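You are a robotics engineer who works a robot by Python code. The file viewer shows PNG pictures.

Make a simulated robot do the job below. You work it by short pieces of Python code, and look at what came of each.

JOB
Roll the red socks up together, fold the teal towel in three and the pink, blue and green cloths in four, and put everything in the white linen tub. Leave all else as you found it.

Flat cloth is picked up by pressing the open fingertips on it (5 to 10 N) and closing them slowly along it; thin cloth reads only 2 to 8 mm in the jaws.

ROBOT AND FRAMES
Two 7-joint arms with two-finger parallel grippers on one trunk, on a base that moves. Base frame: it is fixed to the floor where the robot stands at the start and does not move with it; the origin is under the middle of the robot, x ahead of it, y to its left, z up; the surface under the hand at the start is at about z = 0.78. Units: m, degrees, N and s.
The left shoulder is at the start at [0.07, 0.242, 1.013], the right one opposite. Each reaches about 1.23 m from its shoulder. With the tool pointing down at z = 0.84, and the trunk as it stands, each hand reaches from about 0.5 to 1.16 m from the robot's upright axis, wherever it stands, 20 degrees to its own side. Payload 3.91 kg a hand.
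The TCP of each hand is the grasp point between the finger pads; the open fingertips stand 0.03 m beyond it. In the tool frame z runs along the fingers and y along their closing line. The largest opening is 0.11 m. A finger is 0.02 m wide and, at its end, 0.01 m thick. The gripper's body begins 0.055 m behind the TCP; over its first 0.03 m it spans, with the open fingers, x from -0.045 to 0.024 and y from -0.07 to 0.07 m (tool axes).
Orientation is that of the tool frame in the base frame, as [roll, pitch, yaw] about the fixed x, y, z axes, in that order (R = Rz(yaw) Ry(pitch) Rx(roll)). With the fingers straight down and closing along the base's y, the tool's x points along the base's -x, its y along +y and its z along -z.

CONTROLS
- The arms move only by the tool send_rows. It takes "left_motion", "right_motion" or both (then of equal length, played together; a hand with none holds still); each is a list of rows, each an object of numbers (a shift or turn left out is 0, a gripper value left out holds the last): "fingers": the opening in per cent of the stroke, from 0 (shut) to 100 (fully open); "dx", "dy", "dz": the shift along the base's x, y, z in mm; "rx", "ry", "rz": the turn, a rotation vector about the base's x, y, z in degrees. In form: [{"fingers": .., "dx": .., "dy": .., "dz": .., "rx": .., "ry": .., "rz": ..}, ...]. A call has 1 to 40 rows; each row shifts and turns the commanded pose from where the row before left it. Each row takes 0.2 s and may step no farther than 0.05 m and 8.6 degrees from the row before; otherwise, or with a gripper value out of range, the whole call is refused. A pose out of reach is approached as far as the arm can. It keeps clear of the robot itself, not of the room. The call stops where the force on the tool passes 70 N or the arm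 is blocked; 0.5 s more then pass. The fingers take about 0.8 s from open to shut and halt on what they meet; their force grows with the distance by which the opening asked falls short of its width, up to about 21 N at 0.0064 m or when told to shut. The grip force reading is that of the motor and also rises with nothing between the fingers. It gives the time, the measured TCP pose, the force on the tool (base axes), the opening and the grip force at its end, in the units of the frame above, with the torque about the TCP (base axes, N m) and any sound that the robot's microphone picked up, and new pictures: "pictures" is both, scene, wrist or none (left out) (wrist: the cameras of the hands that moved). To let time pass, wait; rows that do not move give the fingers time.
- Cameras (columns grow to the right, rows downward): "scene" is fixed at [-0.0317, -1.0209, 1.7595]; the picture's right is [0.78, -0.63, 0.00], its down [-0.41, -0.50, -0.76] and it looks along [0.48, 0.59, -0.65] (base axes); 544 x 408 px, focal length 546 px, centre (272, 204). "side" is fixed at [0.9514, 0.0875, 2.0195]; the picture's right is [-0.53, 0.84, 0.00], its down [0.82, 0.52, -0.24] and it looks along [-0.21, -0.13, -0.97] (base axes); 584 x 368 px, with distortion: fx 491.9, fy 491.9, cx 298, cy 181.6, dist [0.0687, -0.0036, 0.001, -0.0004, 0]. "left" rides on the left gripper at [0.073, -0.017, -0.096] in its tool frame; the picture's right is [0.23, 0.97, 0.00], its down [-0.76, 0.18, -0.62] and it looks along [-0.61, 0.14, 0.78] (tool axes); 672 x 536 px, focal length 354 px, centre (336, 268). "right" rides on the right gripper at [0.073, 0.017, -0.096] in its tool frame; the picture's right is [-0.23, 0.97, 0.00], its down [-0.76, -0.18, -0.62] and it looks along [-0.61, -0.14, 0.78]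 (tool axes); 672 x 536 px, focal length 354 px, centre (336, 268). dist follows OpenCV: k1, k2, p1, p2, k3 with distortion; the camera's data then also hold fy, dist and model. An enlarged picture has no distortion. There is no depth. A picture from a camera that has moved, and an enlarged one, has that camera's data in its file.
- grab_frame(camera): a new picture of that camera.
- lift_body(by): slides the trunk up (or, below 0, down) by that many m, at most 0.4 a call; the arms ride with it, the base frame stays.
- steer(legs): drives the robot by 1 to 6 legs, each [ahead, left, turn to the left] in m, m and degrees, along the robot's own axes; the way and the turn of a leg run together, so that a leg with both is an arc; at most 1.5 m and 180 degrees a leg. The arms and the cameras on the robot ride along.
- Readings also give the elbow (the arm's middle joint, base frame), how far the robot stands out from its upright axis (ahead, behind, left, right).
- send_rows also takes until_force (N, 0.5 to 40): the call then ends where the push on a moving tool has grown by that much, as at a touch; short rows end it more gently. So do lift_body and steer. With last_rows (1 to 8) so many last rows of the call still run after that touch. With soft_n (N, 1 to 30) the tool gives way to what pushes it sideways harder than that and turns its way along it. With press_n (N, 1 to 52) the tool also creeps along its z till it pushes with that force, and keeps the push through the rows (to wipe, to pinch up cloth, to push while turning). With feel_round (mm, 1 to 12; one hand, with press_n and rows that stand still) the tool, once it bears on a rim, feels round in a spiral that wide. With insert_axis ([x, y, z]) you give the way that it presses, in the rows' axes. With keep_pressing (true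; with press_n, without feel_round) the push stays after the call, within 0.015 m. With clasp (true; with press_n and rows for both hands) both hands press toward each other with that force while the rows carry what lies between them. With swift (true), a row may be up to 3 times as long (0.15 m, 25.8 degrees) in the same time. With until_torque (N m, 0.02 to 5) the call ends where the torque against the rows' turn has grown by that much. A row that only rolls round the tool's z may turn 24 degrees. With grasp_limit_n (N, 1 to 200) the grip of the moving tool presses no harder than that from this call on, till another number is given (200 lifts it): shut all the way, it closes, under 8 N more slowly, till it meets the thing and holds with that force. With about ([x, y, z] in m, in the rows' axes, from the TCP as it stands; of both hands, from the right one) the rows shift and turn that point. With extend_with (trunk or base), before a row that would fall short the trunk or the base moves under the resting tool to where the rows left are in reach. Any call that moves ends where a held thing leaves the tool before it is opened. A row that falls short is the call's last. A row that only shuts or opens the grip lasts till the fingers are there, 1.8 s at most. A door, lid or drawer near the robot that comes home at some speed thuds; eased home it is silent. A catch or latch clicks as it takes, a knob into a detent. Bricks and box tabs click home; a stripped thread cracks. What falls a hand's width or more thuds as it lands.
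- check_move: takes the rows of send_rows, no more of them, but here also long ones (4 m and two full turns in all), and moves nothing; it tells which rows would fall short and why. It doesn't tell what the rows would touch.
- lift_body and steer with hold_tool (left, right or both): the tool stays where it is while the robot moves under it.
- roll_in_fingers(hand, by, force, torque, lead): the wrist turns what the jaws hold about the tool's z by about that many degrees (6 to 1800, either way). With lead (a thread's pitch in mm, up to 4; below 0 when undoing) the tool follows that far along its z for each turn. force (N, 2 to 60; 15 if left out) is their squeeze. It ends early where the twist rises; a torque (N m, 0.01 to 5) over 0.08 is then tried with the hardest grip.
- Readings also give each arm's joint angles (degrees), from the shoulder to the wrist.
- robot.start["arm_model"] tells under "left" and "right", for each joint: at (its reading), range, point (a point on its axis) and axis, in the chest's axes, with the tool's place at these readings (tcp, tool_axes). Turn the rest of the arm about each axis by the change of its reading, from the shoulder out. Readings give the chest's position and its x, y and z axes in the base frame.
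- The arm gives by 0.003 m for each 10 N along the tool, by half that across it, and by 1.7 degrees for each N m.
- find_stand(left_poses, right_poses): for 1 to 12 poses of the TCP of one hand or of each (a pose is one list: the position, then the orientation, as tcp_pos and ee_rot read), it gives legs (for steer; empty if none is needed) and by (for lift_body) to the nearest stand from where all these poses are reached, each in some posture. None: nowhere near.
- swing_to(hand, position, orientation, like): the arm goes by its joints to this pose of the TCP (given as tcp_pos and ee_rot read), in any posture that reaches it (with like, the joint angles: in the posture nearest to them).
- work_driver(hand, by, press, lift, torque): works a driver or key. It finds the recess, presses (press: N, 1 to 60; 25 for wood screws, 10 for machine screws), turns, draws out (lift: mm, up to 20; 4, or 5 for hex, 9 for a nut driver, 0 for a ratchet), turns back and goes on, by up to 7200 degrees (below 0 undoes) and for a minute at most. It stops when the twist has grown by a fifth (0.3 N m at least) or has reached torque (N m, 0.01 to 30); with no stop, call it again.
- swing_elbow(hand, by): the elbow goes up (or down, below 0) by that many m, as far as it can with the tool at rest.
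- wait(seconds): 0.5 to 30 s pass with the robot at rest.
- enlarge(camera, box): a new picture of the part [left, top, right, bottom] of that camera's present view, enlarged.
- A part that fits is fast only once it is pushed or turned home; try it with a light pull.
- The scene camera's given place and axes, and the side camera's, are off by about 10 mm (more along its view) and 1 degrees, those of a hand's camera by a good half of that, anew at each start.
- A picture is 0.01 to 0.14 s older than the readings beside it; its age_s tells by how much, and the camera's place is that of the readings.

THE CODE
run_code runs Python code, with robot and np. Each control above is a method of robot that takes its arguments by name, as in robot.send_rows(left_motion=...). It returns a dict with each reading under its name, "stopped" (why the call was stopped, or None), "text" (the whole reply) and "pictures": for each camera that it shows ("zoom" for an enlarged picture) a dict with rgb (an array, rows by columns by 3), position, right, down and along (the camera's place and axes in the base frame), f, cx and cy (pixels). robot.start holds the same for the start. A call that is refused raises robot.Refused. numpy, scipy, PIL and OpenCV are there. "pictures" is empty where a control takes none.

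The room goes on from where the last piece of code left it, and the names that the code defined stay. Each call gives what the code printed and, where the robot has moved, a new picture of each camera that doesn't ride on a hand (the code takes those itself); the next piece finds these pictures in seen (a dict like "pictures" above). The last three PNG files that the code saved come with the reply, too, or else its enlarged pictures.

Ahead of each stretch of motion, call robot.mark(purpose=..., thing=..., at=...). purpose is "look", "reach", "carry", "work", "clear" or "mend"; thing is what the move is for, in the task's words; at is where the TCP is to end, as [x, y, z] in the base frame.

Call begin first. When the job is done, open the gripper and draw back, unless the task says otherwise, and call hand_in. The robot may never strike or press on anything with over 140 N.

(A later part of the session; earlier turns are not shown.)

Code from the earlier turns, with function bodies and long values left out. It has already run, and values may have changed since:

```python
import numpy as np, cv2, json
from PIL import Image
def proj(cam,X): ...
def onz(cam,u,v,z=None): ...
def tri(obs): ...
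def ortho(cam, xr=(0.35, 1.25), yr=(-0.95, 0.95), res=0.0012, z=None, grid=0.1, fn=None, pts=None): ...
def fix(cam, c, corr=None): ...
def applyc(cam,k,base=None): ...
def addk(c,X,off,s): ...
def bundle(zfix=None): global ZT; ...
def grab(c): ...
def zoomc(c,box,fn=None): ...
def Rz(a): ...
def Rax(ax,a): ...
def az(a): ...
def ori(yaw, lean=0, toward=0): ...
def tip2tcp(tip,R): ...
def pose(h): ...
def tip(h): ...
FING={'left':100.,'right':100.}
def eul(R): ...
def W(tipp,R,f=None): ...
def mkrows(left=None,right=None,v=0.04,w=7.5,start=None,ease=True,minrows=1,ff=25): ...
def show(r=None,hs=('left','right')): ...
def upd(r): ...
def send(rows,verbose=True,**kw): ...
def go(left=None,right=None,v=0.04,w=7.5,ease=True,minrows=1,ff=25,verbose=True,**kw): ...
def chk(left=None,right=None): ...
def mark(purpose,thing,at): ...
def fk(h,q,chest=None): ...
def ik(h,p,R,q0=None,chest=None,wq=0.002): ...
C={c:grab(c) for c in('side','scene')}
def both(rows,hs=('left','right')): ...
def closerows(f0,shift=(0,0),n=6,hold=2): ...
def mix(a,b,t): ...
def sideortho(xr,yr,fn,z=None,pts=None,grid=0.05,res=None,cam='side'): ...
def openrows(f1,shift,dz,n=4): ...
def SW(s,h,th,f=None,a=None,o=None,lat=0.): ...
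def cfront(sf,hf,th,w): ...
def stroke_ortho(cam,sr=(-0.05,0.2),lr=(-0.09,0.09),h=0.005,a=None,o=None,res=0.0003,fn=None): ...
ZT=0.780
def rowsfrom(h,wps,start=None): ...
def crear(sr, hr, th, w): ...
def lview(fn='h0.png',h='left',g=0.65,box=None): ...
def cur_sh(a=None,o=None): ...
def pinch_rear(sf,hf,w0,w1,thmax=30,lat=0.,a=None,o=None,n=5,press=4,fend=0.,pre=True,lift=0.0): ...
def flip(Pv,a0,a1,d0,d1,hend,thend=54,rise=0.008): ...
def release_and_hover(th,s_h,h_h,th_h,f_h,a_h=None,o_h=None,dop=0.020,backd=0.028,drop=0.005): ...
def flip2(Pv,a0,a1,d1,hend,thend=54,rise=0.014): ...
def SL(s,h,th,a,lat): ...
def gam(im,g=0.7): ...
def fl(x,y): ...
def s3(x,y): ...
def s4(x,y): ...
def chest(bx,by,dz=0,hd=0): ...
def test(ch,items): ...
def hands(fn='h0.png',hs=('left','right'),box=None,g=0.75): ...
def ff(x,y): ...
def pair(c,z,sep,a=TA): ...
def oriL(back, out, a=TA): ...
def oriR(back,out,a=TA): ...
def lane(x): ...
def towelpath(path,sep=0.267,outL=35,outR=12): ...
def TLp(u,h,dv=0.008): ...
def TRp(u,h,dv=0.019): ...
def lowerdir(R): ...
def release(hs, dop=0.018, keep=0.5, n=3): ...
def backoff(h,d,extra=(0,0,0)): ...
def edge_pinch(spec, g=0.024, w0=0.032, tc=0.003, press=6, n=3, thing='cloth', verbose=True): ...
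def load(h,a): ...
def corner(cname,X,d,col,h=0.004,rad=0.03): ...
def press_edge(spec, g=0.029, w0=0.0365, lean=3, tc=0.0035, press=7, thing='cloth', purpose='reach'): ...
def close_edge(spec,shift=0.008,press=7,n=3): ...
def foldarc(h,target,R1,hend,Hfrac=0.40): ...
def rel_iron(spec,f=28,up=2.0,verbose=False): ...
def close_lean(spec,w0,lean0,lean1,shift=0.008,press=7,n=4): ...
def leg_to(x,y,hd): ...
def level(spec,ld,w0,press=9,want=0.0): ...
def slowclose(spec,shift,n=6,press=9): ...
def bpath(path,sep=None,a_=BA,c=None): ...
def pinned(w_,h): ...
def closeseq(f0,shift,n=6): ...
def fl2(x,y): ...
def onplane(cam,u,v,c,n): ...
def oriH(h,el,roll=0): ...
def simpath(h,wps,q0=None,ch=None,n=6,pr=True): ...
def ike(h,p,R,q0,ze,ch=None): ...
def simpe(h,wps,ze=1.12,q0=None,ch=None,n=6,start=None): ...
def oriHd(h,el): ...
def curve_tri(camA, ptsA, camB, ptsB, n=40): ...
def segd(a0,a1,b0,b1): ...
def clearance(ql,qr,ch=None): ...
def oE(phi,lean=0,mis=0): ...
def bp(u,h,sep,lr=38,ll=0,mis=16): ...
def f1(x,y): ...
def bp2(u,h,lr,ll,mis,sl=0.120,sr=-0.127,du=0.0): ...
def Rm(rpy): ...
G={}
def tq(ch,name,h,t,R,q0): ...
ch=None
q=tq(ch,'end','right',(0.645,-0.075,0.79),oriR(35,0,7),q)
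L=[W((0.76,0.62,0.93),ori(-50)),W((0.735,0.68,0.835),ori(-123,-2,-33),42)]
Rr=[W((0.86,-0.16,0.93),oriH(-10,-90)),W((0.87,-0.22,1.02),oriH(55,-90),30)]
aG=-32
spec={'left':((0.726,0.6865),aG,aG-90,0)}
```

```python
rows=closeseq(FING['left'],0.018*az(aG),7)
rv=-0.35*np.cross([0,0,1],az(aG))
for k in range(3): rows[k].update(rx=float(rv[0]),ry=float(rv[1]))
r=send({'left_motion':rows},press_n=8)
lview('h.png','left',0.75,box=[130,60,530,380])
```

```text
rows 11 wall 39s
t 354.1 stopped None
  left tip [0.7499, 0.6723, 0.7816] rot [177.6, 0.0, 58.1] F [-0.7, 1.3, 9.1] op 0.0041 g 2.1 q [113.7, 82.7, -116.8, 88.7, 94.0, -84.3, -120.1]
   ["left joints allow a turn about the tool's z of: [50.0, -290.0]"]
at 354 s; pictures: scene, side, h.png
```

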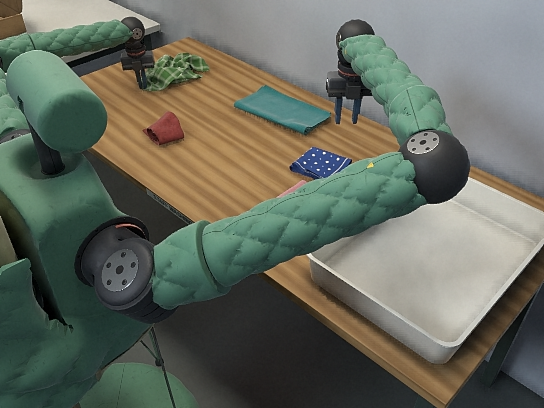

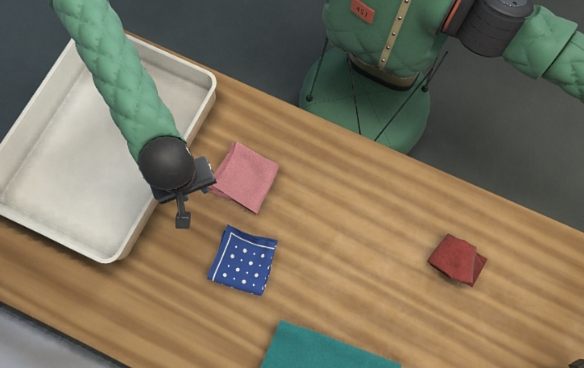

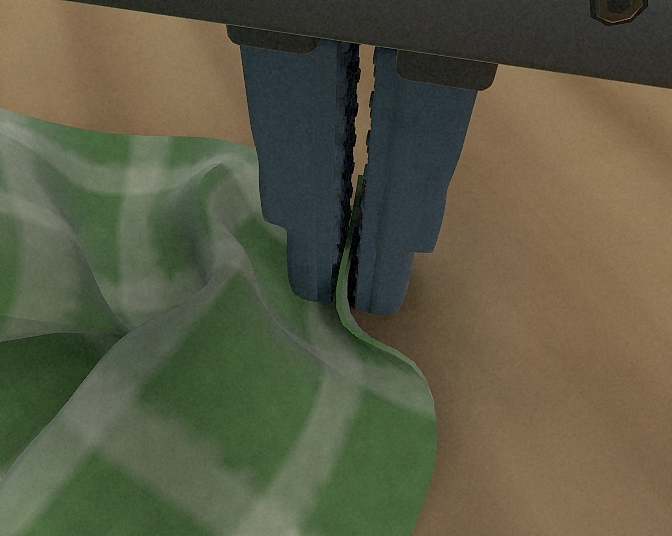

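```python
r=send({'left_motion':[dict(dz=4.,fingers=0.),dict(dz=1.,fingers=0.),dict(fingers=0.)]})
if r['left_grip_force']<10:
    r=send({'left_motion':[dict(fingers=9.),dict(dz=0),dict(fingers=0.),dict(fingers=0.),dict(fingers=0.)]})
lview('h.png','left',0.75,box=[130,60,530,380])
```

```text
rows 3 wall 4s
t 355.2 stopped None
  left tip [0.7494, 0.6718, 0.7827] rot [177.7, 0.1, 58.1] F [-0.3, 0.4, 0.5] op 0.0019 g 21.2 q [113.7, 82.7, -116.5, 88.9, 94.0, -84.7, -120.0]
   ["left joints allow a turn about the tool's z of: [50.0, -290.0]"]
at 355 s; pictures: scene, side, h.png
```

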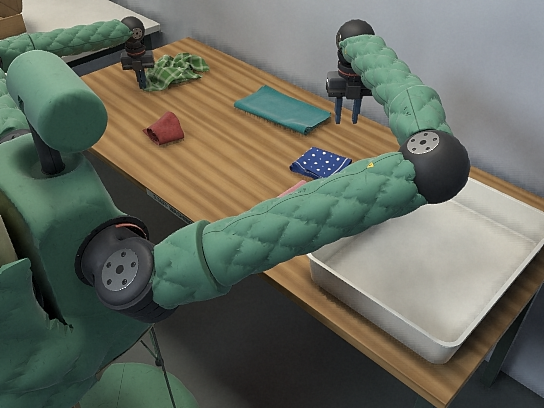

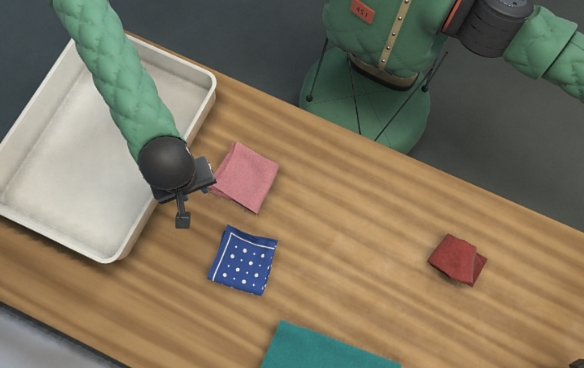

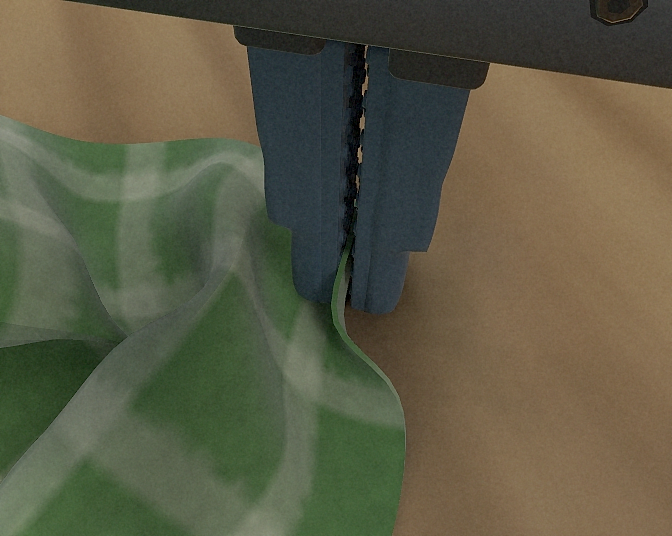

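```python
L=[W((0.775,0.678,0.88),ori(-123)),W((0.83,0.66,1.08),ori(-130,8,215)),W((0.82,0.50,1.26),ori(-140,14,205)),W((0.83,0.28,1.31),ori(-150,8,195)),W((0.86,0.06,1.31),ori(-158))]
Rr=[None,W((0.875,-0.22,1.04),oriH(75,-80)),W((0.88,-0.21,1.06),oriH(92,-60)),W((0.88,-0.19,1.07),oriH(100,-38)),W((0.88,-0.16,1.08),oriH(103,-18))]
Rr[0]=W(tip('right')+[0,0,0.002],pose('right')[1])
ql=simpath('left',L); qr=simpath('right',Rr); print(fk('right',qr)[2][3]); r=chk(L,Rr)
if 'every row' in r['text'] and fk('right',qr)[2][3][2]>1.0:
    mark('carry','green cloth',L[-1][0])
    r=go(L,Rr,v=0.04,w=7.5); print(r['right_elbow'])
    r=upd(robot.wait(seconds=0.8))
    hands('h.png')
    C['scenez']=zoomc('scene',[190,0,390,150]); Image.fromarray(gam(C['scenez']['rgb'],0.8)).resize((1088,816),Image.LANCZOS).save('scz.png')
```

```text
left [0.775 0.678 0.91 ] err 0.00 [118, 77, -114, 82, 95, -94, -123]
left [0.827 0.658 1.11 ] err 0.00 [127, 68, -109, 74, 94, -102, -130]
left [0.813 0.497 1.289] err 0.00 [136, 60, -103, 80, 98, -109, -126]
left [0.826 0.279 1.34 ] err 0.00 [135, 47, -99, 82, 112, -112, -117]
left [0.86 0.06 1.34] err 0.00 [131, 29, -97, 75, 122, -112, -111]
right [ 0.87  -0.22   1.051] err 0.00 [122, 37, -108, 99, -64, 89, 6]
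right [ 0.874 -0.225  1.07 ] err 0.00 [120, 41, -103, 101, -65, 83, -14]
right [ 0.881 -0.225  1.086] err 0.00 [112, 47, -94, 99, -56, 75, -36]
right [ 0.884 -0.213  1.088] err 0.00 [102, 49, -85, 98, -42, 67, -50]
right [ 0.886 -0.188  1.089] err 0.00 [91, 49, -77, 97, -29, 59, -61]
[ 0.60294603 -0.72554166  1.02672104]
check 23 every row is in reach
rows 27 wall 34s
t 361.8 stopped None
  left tip [0.8614, 0.0598, 1.3105] rot [-179.7, -0.4, 22.0] F [-0.1, 0.4, -0.5] op 0.0019 g 21.2 q [136.3, 29.2, -103.6, 76.6, 126.2, -108.5, -113.0]
  right tip [0.8804, -0.161, 1.0801] rot [179.3, -72.2, 103.4] F [0.5, 0.1, -0.6] op 0.0322 g 0.0 q [91.7, 49.3, -76.4, 98.8, -28.9, 58.2, -60.1]
   ["left joints allow a turn about the tool's z of: [60.0, -300.0]", "right joints allow a turn about the tool's z of: [280.0, -130.0]"]
[0.598, -0.731, 1.029]
at 365 s; pictures: scene, side, h.png, scz.png
```

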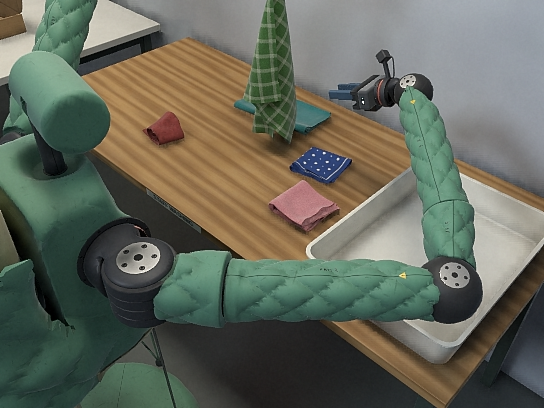

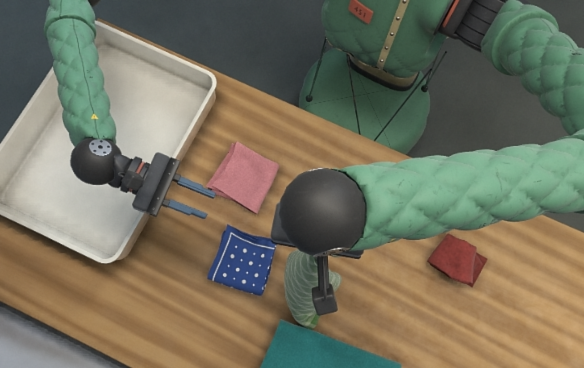

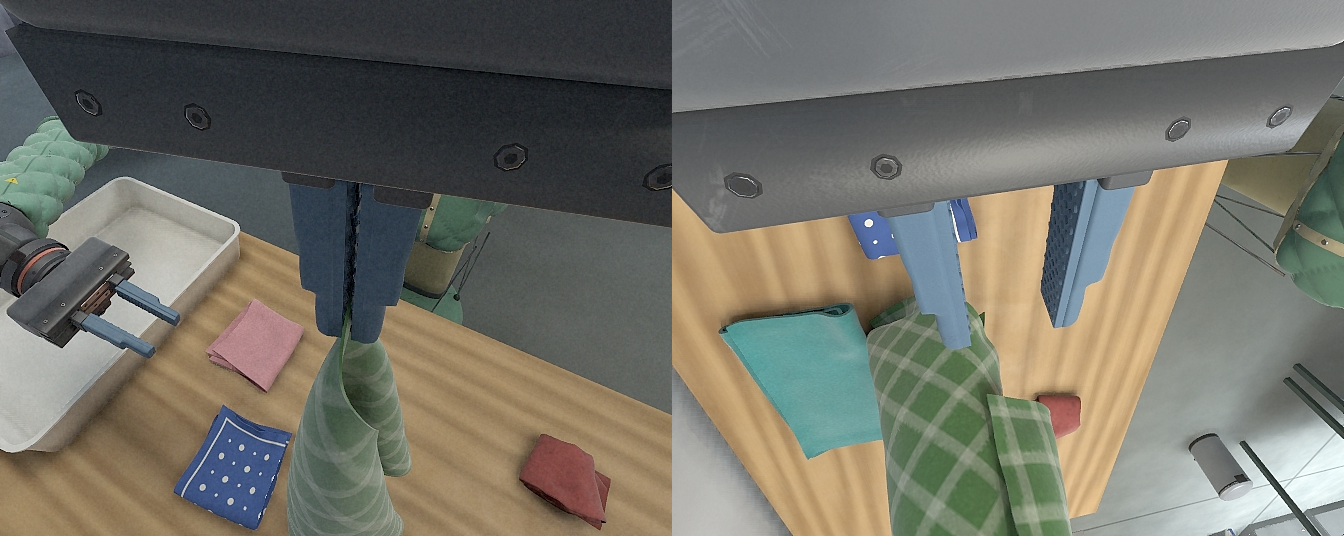

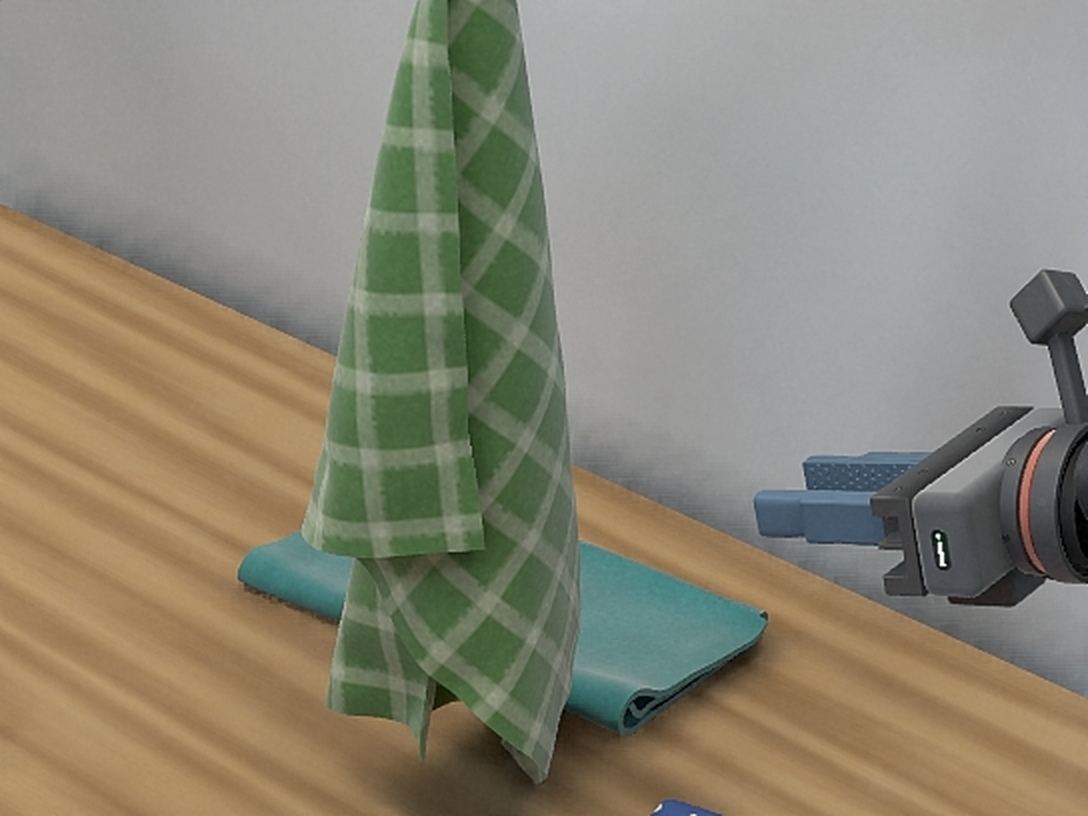

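```python
C['scenez']=zoomc('scene',[225,80,325,155]); Image.fromarray(gam(C['scenez']['rgb'],0.7)).resize((1088,816),Image.LANCZOS).save('scz.png')
C['sidez']=zoomc('side',[250,245,400,340]); Image.fromarray(gam(C['sidez']['rgb'],0.7)).resize((1168,736),Image.LANCZOS).save('sdz.png')
C['rightz']=zoomc('right',[210,0,530,256]); Image.fromarray(gam(C['rightz']['rgb'],0.7)).resize((1344,1072),Image.LANCZOS).save('rz.png')
```

```text
at 371 s; pictures: scz.png, sdz.png, rz.png
```

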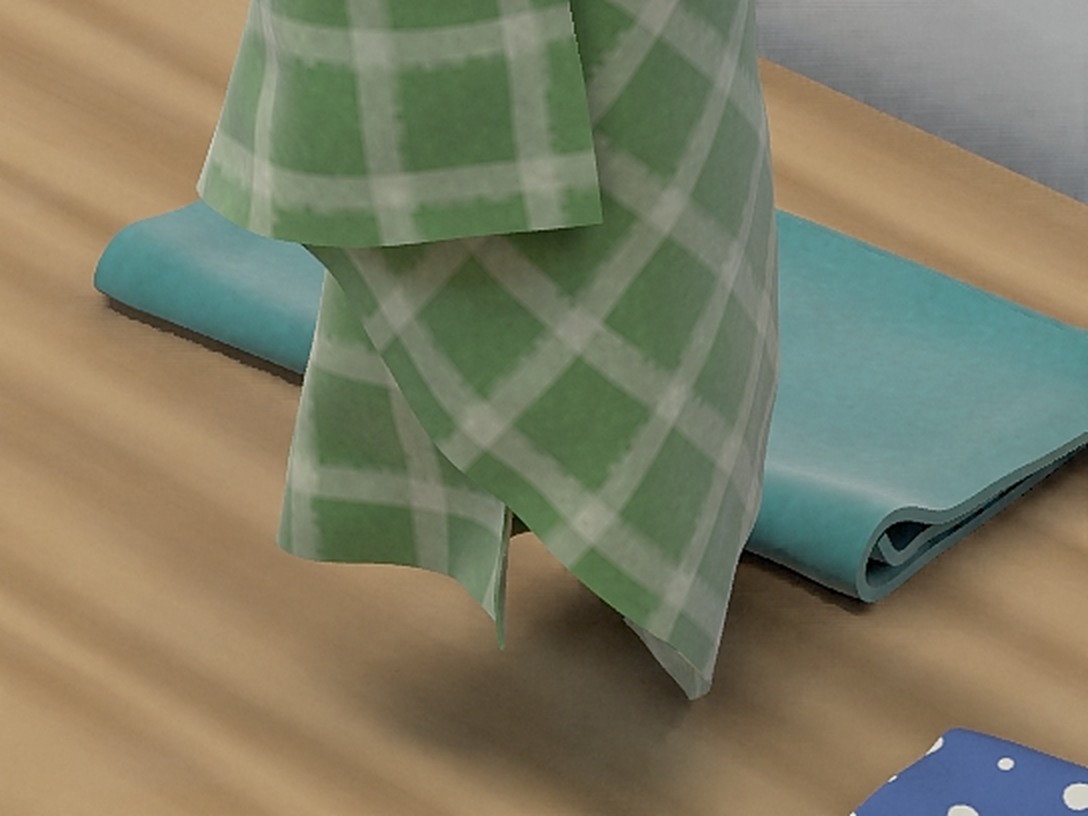

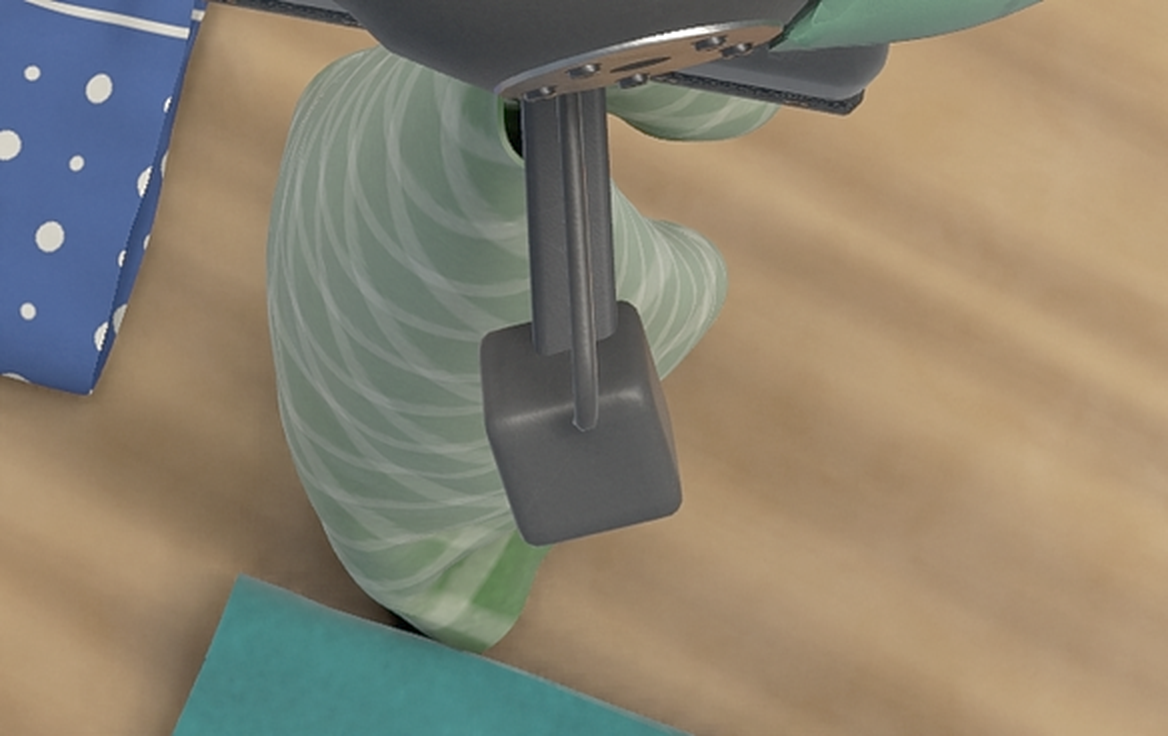

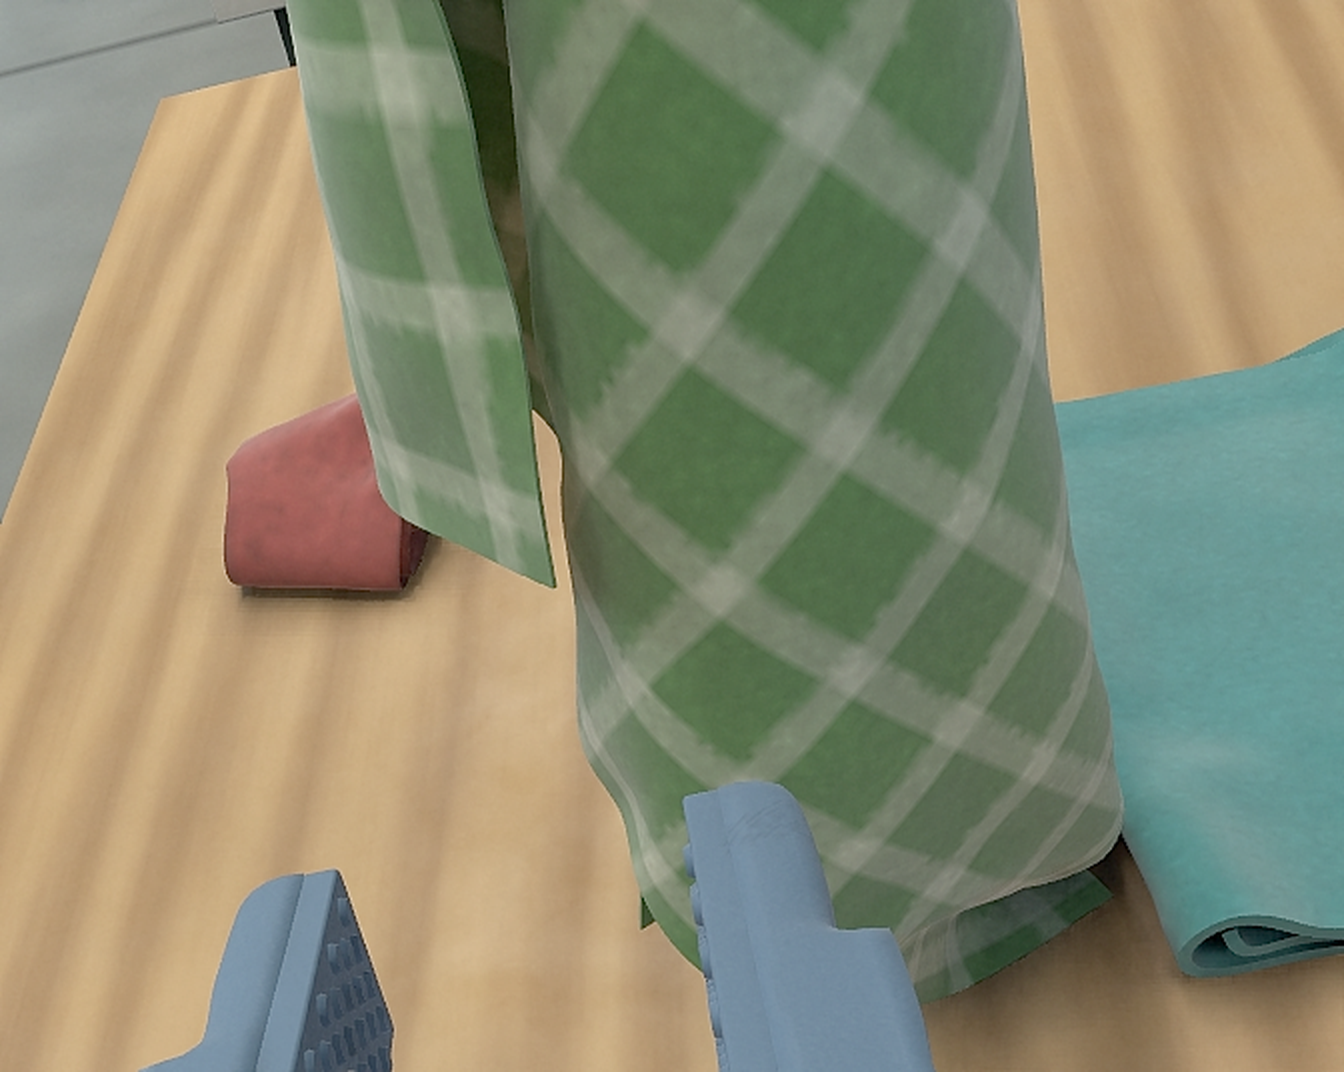

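```python
for nm,a,b in (('A',(603,222),(555,587)),('B',(502,650),(642,928)),('A_s1',(545,228),(512,566)),('A_x',(536,178),(495,500)),('A_x2',(522,28),(447,305))):
    X,e=tri([(C['scenez'],a[0]/2,a[1]/2),(C['rightz'],b[0]/2,b[1]/2)]); G[nm]=X; print(nm,np.round(X,4),e,np.linalg.norm(X-tip('left')))
print(onz(C['scenez'],700/2,697/2,ZT+0.002), onz(C['rightz'],1110/2,893/2,ZT+0.002))
C['leftz']=zoomc('left',[200,0,450,200]); Image.fromarray(gam(C['leftz']['rgb'][::-1,::-1],0.65)).save('lz.png')
```

```text
A [0.843  0.0065 0.9917] [array([-0.3, -0.9]), array([0.1, 1.6])] 0.32329405108885645
B [0.8367 0.0366 0.8465] [array([0.9, 1.3]), array([-0.3, -1.1])] 0.4647876508355758
A_s1 [0.8316 0.0163 0.99  ] [array([-0.6, -1.7]), array([0.2, 2.7])] 0.324326170200724
A_x [0.8306 0.0191 1.004 ] [array([-0.8, -2.4]), array([0.2, 3.7])] 0.31027393079111926
A_x2 [0.8297 0.0238 1.0439] [array([-0.1, -1.2]), array([-0. ,  2.3])] 0.2704146040952696
[0.92894936 0.05787434 0.782     ] [0.9801374 0.100559  0.782    ]
at 371 s; pictures: lz.png
```

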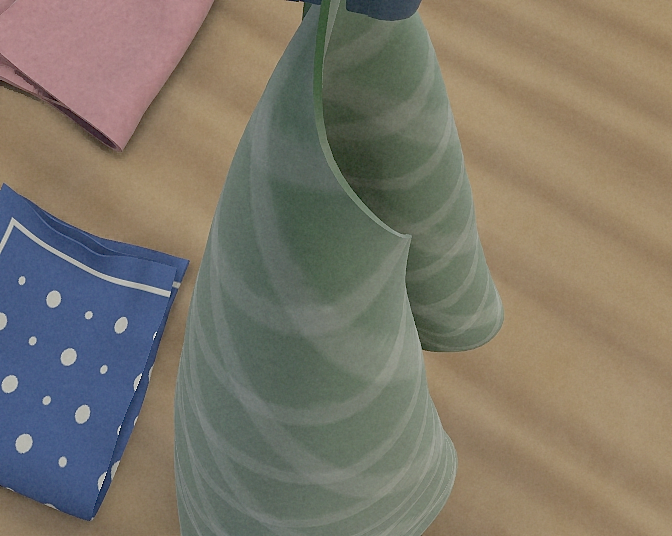

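```python
mark('reach','green cloth',(0.835,-0.01,1.01))
r=upd(robot.swing_elbow(hand='right',by=0.14)); print(r['right_elbow'])
Rg=oriH(100,-6); T=np.array([0.8284,0.0232,1.007])
Rr=[W(T-0.11*Rg[:,2]+[0,0,0.012],oriH(101,-11),27),W(T-0.05*Rg[:,2],Rg)]
q=simpath('right',Rr+[W(T,Rg)]); el=fk('right',q)[2][3]; print(el)
if el[2]>1.0:
    r=go(right=Rr,v=0.03,w=7); print(r['right_elbow'])
    C['scenez']=zoomc('scene',[245,65,325,125]); Image.fromarray(gam(C['scenez']['rgb'],0.7)).resize((1088,816),Image.LANCZOS).save('scz.png')
    C['rightz']=zoomc('right',[200,20,480,244]); Image.fromarray(gam(C['rightz']['rgb'],0.7)).resize((1344,1072),Image.LANCZOS).save('rz.png')
```

```text
[0.571, -0.728, 1.165]
right [ 0.853 -0.113  1.036] err 0.00 [107, 46, -106, 104, 0, 41, -86]
right [ 0.842 -0.055  1.015] err 0.00 [101, 42, -101, 105, 4, 34, -91]
right [ 0.834 -0.006  1.01 ] err 0.00 [100, 38, -100, 105, 4, 30, -91]
[ 0.66050415 -0.64614653  1.07689877]
rows 7 wall 10s
t 375.8 stopped None
  right tip [0.8362, -0.0246, 1.0124] rot [178.6, -83.8, 101.5] F [0.7, 0.1, -0.5] op 0.0292 g 0.1 q [101.8, 42.5, -101.4, 106.7, 4.6, 33.4, -91.5]
   ["right joints allow a turn about the tool's z of: [300.0, -130.0]"]
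[0.632, -0.6811, 1.089]
at 376 s; pictures: scene, side, scz.png, rz.png
```

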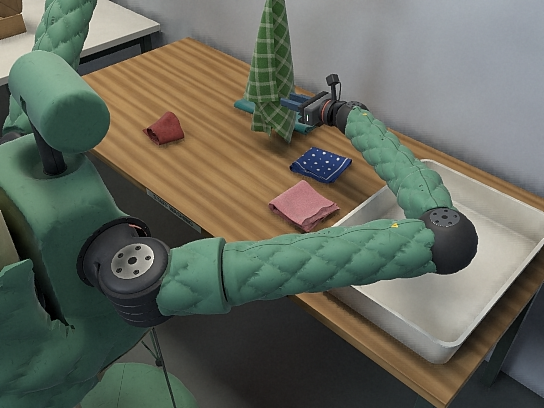

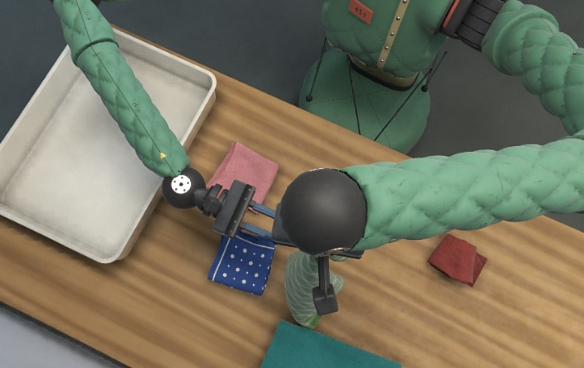

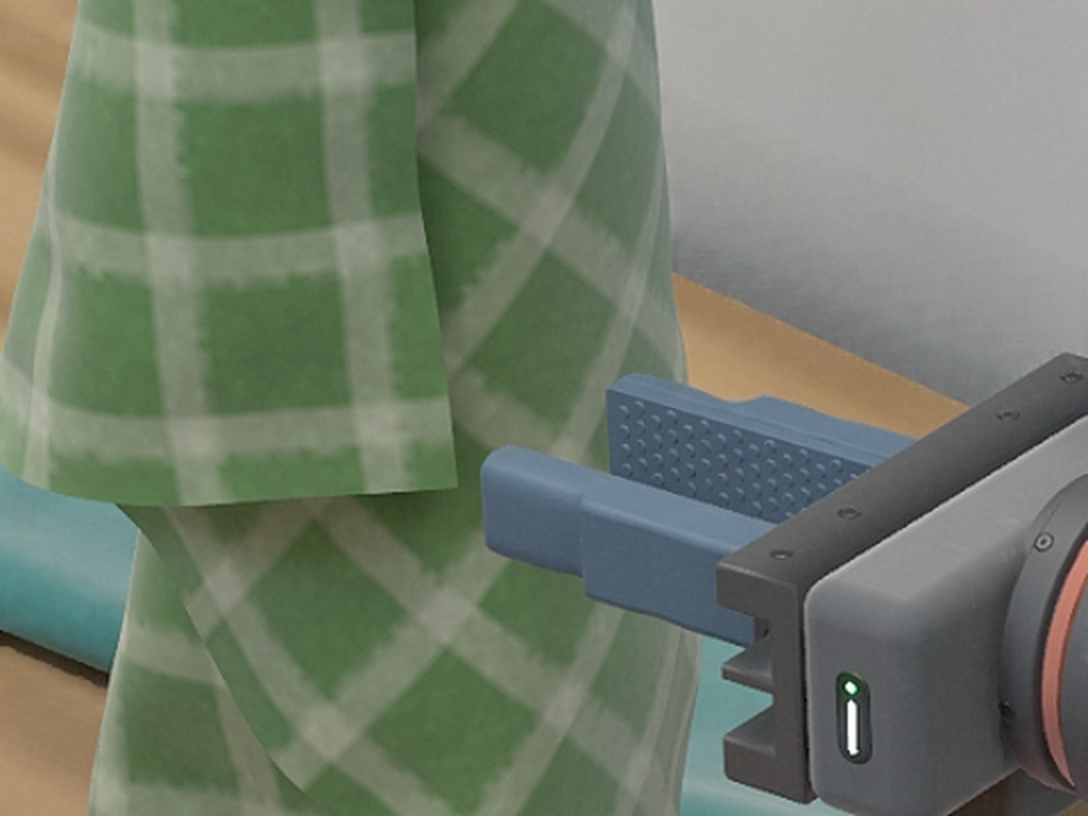

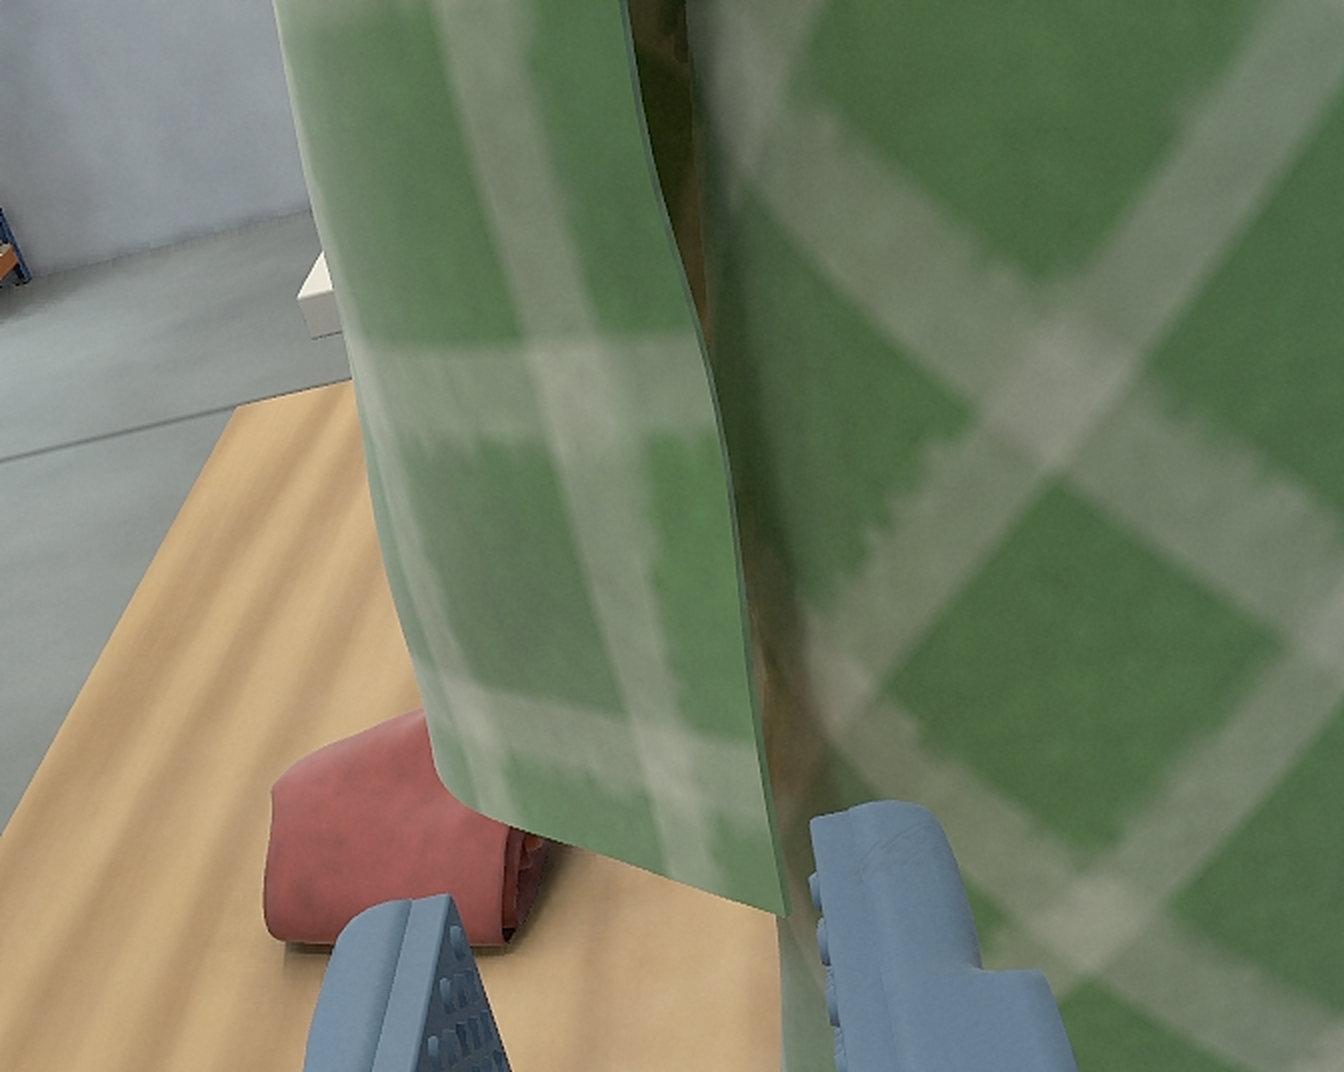

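```python
p,R=pose('right'); t0=tip('right')
for nm,a,b in (('A',(457,487),(788,917)),('e1',(450,420),(765,770)),('c1',(550,215),(1065,400)),('c2',(575,440),(1330,650)),('c3',(445,610),(1110,900)),('c0',(440,130),(755,110)),('c4',(455,375),(840,720)),('s1',(385,492),(690,880))):
    X,e=tri([(C['scenez'],a[0]/2,a[1]/2),(C['rightz'],b[0]/2,b[1]/2)]); print(nm,np.round(X,4),'tool(up,right,ahead)',np.round(R.T@(X-t0),4),e)
```

```text
A [0.8416 0.0127 0.9882] tool(up,right,ahead) [-0.0202  0.0118  0.0382] [array([-0.4, -1.1]), array([0.1, 3. ])]
e1 [0.8415 0.0155 1.0038] tool(up,right,ahead) [-0.0044  0.0122  0.0393] [array([-0.9, -4. ]), array([-0.1,  8.9])]
c1 [0.8738 0.0224 1.0353] tool(up,right,ahead) [0.027  0.0453 0.037 ] [array([ 0.2, -0.8]), array([-0.7,  2.8])]
c2 [0.8992 0.0444 0.9799] tool(up,right,ahead) [-0.0263  0.0741  0.0601] [array([ -3.8, -31.5]), array([-11.5,  59.9])]
c3 [0.8764 0.0628 0.9355] tool(up,right,ahead) [-0.0681  0.0547  0.0869] [array([ -9.2, -25.1]), array([ 1. , 40.3])]
c0 [0.849  0.0282 1.0607] tool(up,right,ahead) [0.0534 0.0221 0.0443] [array([ 0.7, -3.1]), array([-2.1,  9.2])]
c4 [0.8493 0.0226 1.0064] tool(up,right,ahead) [-0.0012  0.0212  0.0446] [array([0.2, 0.3]), array([-0.1,  0.2])]
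s1 [0.8293 0.0212 0.9879] tool(up,right,ahead) [-0.0193  0.0012  0.0487] [array([-0.6, -2. ]), array([0.2, 4.6])]
at 376 s; pictures: none, as the robot has not moved
```

```python
def tf(up,right,ahead): return t0+R@np.array([up,right,ahead])
Rr=[W(tf(-0.003,0.001,0.03),R),W(tf(-0.004,0.001,0.044),R),W(tf(-0.004,-0.007,0.061),Rz(5)@R,22)]
mark('reach','green cloth',Rr[-1][0])
r=go(right=Rr,v=0.014,w=6)
C['scenez']=zoomc('scene',[245,65,325,125]); Image.fromarray(gam(C['scenez']['rgb'],0.7)).save('scz.png')
C['rightz']=zoomc('right',[200,80,480,304]); Image.fromarray(gam(C['rightz']['rgb'],0.7)).save('rz.png')
```

```text
rows 6 wall 6s
t 377.9 stopped None
  right tip [0.8192, 0.0335, 1.0017] rot [-179.8, -83.8, 105.2] F [0.8, 0.1, -0.5] op 0.0229 g 0.1 q [100.0, 36.5, -100.2, 104.3, 4.4, 34.9, -92.1]
   ["right joints allow a turn about the tool's z of: [300.0, -130.0]"]
at 379 s; pictures: scene, side, scz.png, rz.png
```

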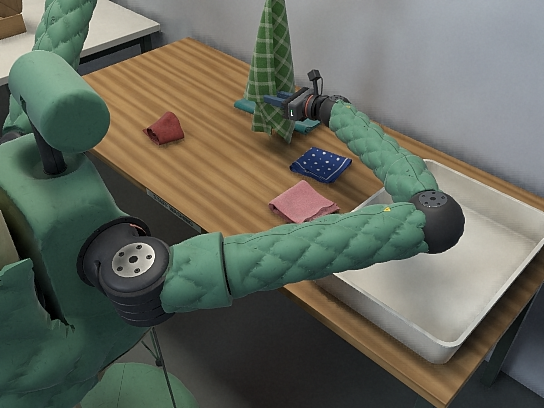

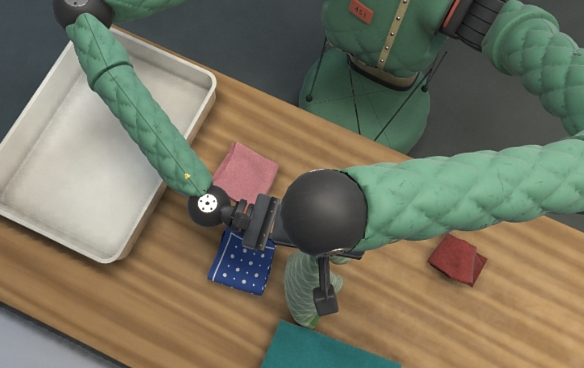

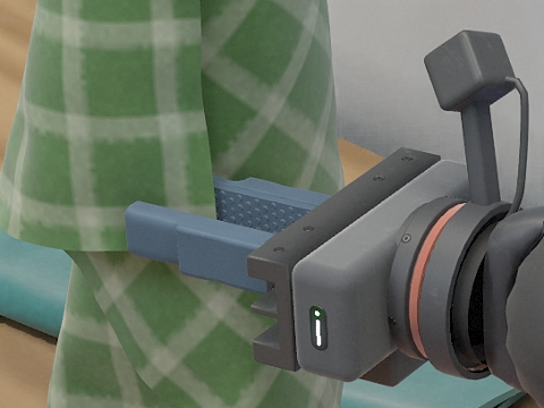

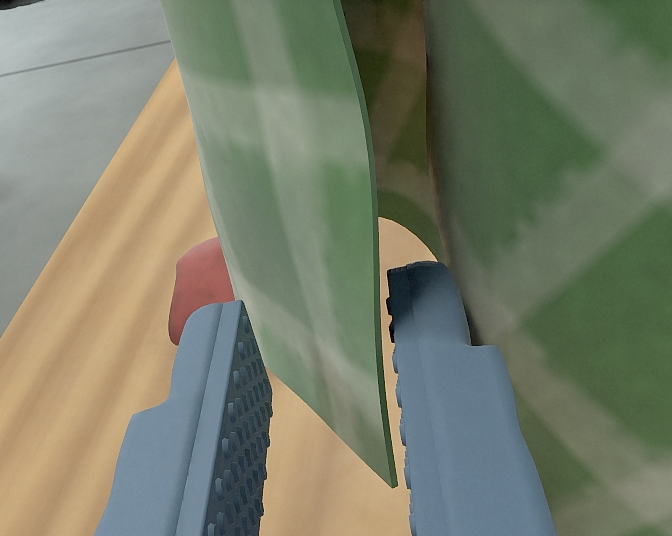

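```python
r=send({'right_motion':[dict(fingers=12.),dict(dz=0),dict(fingers=0.),dict(fingers=0.),dict(fingers=0.)]})
L=[W((0.83,0.12,1.32),oriL(4,8,-50)),W((0.79,0.19,1.325),oriL(6,25,-20)),W((0.765,0.225,1.32),oriL(8,42,0))]
Rr=[W((0.78,0.005,1.07),oriH(100,-28)),W((0.76,-0.04,1.19),oriH(95,-58)),W((0.765,-0.07,1.32),oriR(10,0,0))]
for a,b in zip(L,Rr): print(np.linalg.norm((a[0]+0.03*a[1][:,2])-(b[0]+0.03*b[1][:,2])))
ql=simpath('left',L); qr=simpath('right',Rr); print(clearance(ql,qr)); c=chk(L,Rr)
if r['right_grip_force']>12 and r['right_opening']<0.003 and 'every row' in c['text']:
    mark('work','green cloth',Rr[-1][0])
    r=go(L,Rr,v=0.035,w=7.5); print(r['right_elbow'])
    hands('h.png')
    C['sidez']=zoomc('side',[180,150,480,340]); Image.fromarray(gam(C['sidez']['rgb'],0.7)).resize((1168,736),Image.LANCZOS).save('sdz.png')
```

```text
rows 5 wall 6s
t 380.5 stopped None
  right tip [0.8189, 0.0333, 1.0019] rot [-178.4, -83.9, 103.8] F [1.0, 0.0, -0.5] op 0.0019 g 21.2 q [100.0, 36.5, -100.2, 104.4, 4.4, 34.9, -92.0]
   ["right joints allow a turn about the tool's z of: [300.0, -130.0]"]
0.2796873254189399
0.26837473800639283
0.29500000000000004
left [0.832 0.124 1.35 ] err 0.00 [137, 36, -105, 78, 134, -108, -98]
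left [0.792 0.203 1.352] err 0.00 [140, 47, -108, 82, 145, -101, -72]
left [0.762 0.245 1.342] err 0.00 [142, 59, -109, 90, 149, -86, -56]
right [ 0.785 -0.021  1.084] err 0.00 [127, 34, -118, 109, -3, 33, -71]
right [ 0.761 -0.056  1.215] err 0.00 [153, 23, -132, 102, -11, 56, -51]
right [ 0.76 -0.07  1.35] err 0.00 [166, 7, -139, 87, -22, 80, -46]
0.3559854550059231
check 12 every row is in reach
rows 14 wall 20s
t 384.7 stopped None
  left tip [0.765, 0.2246, 1.3207] rot [168.9, 41.6, 82.7] F [0.7, -0.2, -0.4] op 0.0019 g 20.8 q [142.2, 58.5, -107.5, 91.2, 148.8, -85.9, -55.1]
  right tip [0.7649, -0.0695, 1.3195] rot [170.1, -0.1, 90.4] F [0.5, -0.1, -0.6] op 0.0019 g 20.9 q [153.4, 18.8, -116.7, 88.1, -40.9, 89.3, -30.4]
   ["left joints allow a turn about the tool's z of: [130.0, -240.0]", "right joints allow a turn about the tool's z of: [220.0, -160.0]"]
[0.454, -0.496, 1.469]
at 387 s; pictures: scene, side, h.png, sdz.png
```

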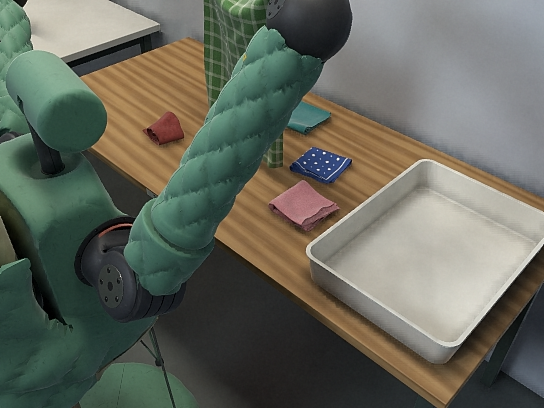

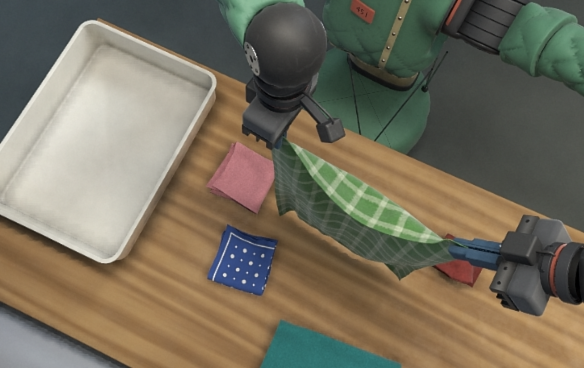

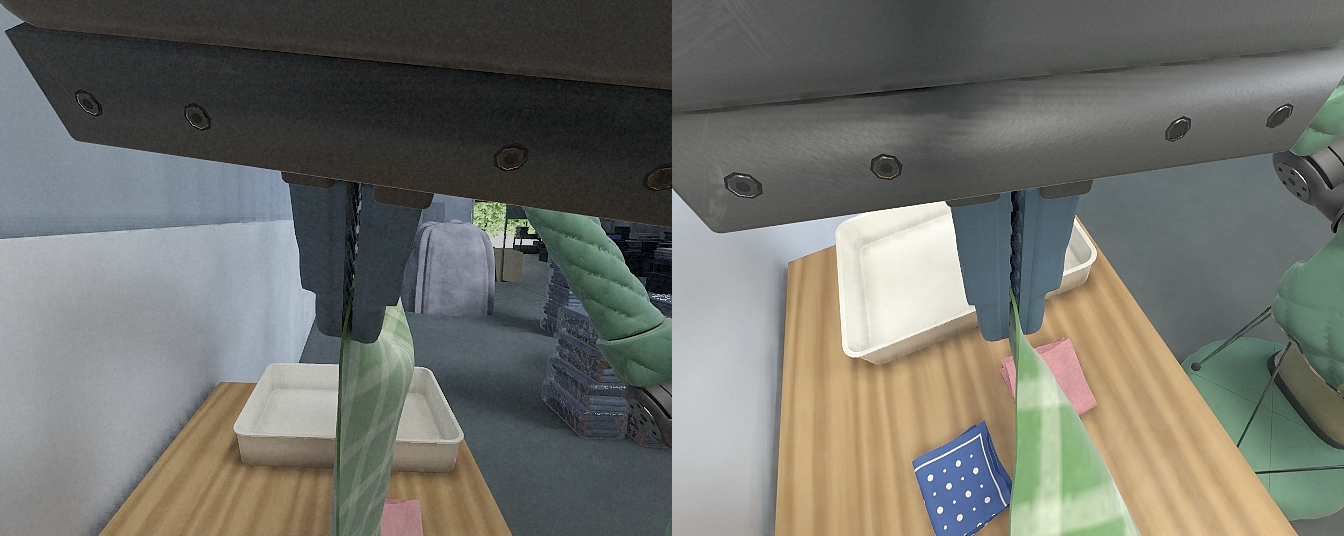

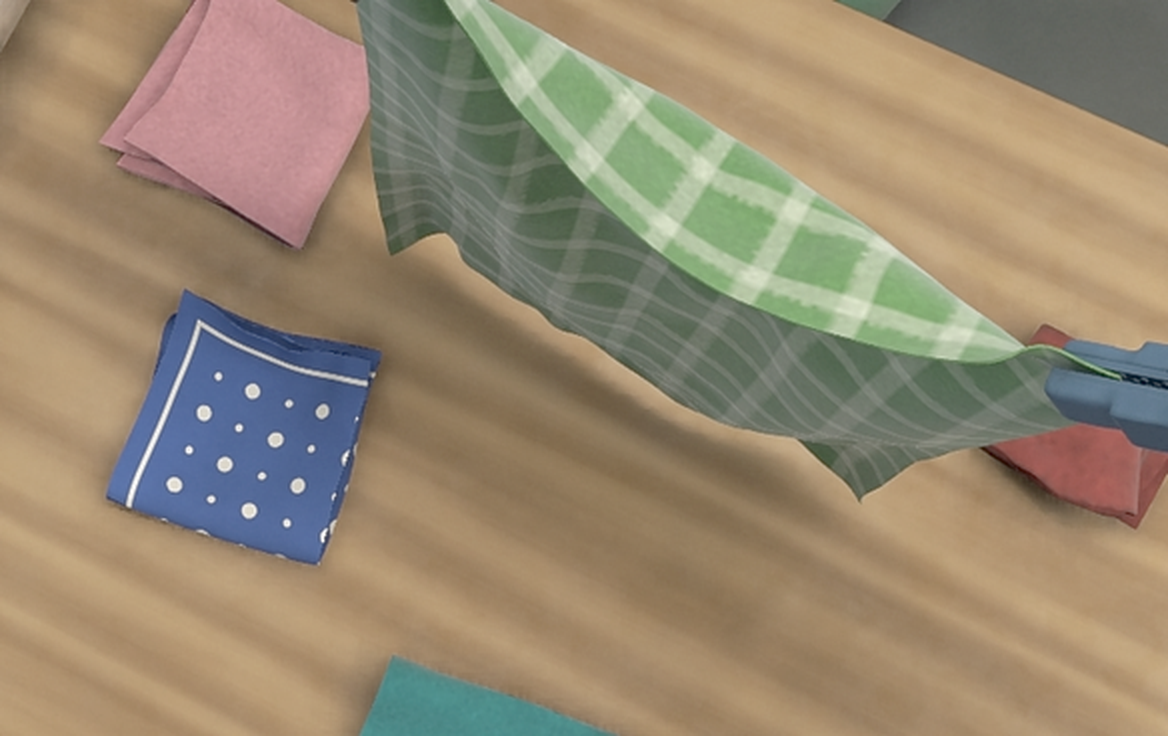

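```python
C['scenez']=zoomc('scene',[180,80,320,185]); Image.fromarray(gam(C['scenez']['rgb'],0.7)).resize((1088,816),Image.LANCZOS).save('scz.png')
for z in (0.80,0.82,0.84):
    a=onz(C['sidez'],392/2,255/2,z); b=onz(C['sidez'],861/2,501/2,z); print(z,np.round(a,3),np.round(b,3),np.linalg.norm(a-b),2*proj(C['scenez'],a)[0],2*proj(C['scenez'],b)[0])
```

```text
0.8 [ 0.783 -0.075  0.8  ] [0.758 0.254 0.8  ] 0.33004967611428576 [787.23536031 751.8442143 ] [227.84324313 397.06357308]
0.82 [ 0.786 -0.072  0.82 ] [0.762 0.252 0.82 ] 0.32461090605277204 [789.71968463 702.37388772] [235.18650547 355.89156872]
0.84 [ 0.789 -0.07   0.84 ] [0.765 0.249 0.84 ] 0.3191721359912582 [792.23603235 652.26587973] [242.6401771  314.10052453]
at 387 s; pictures: scz.png
```

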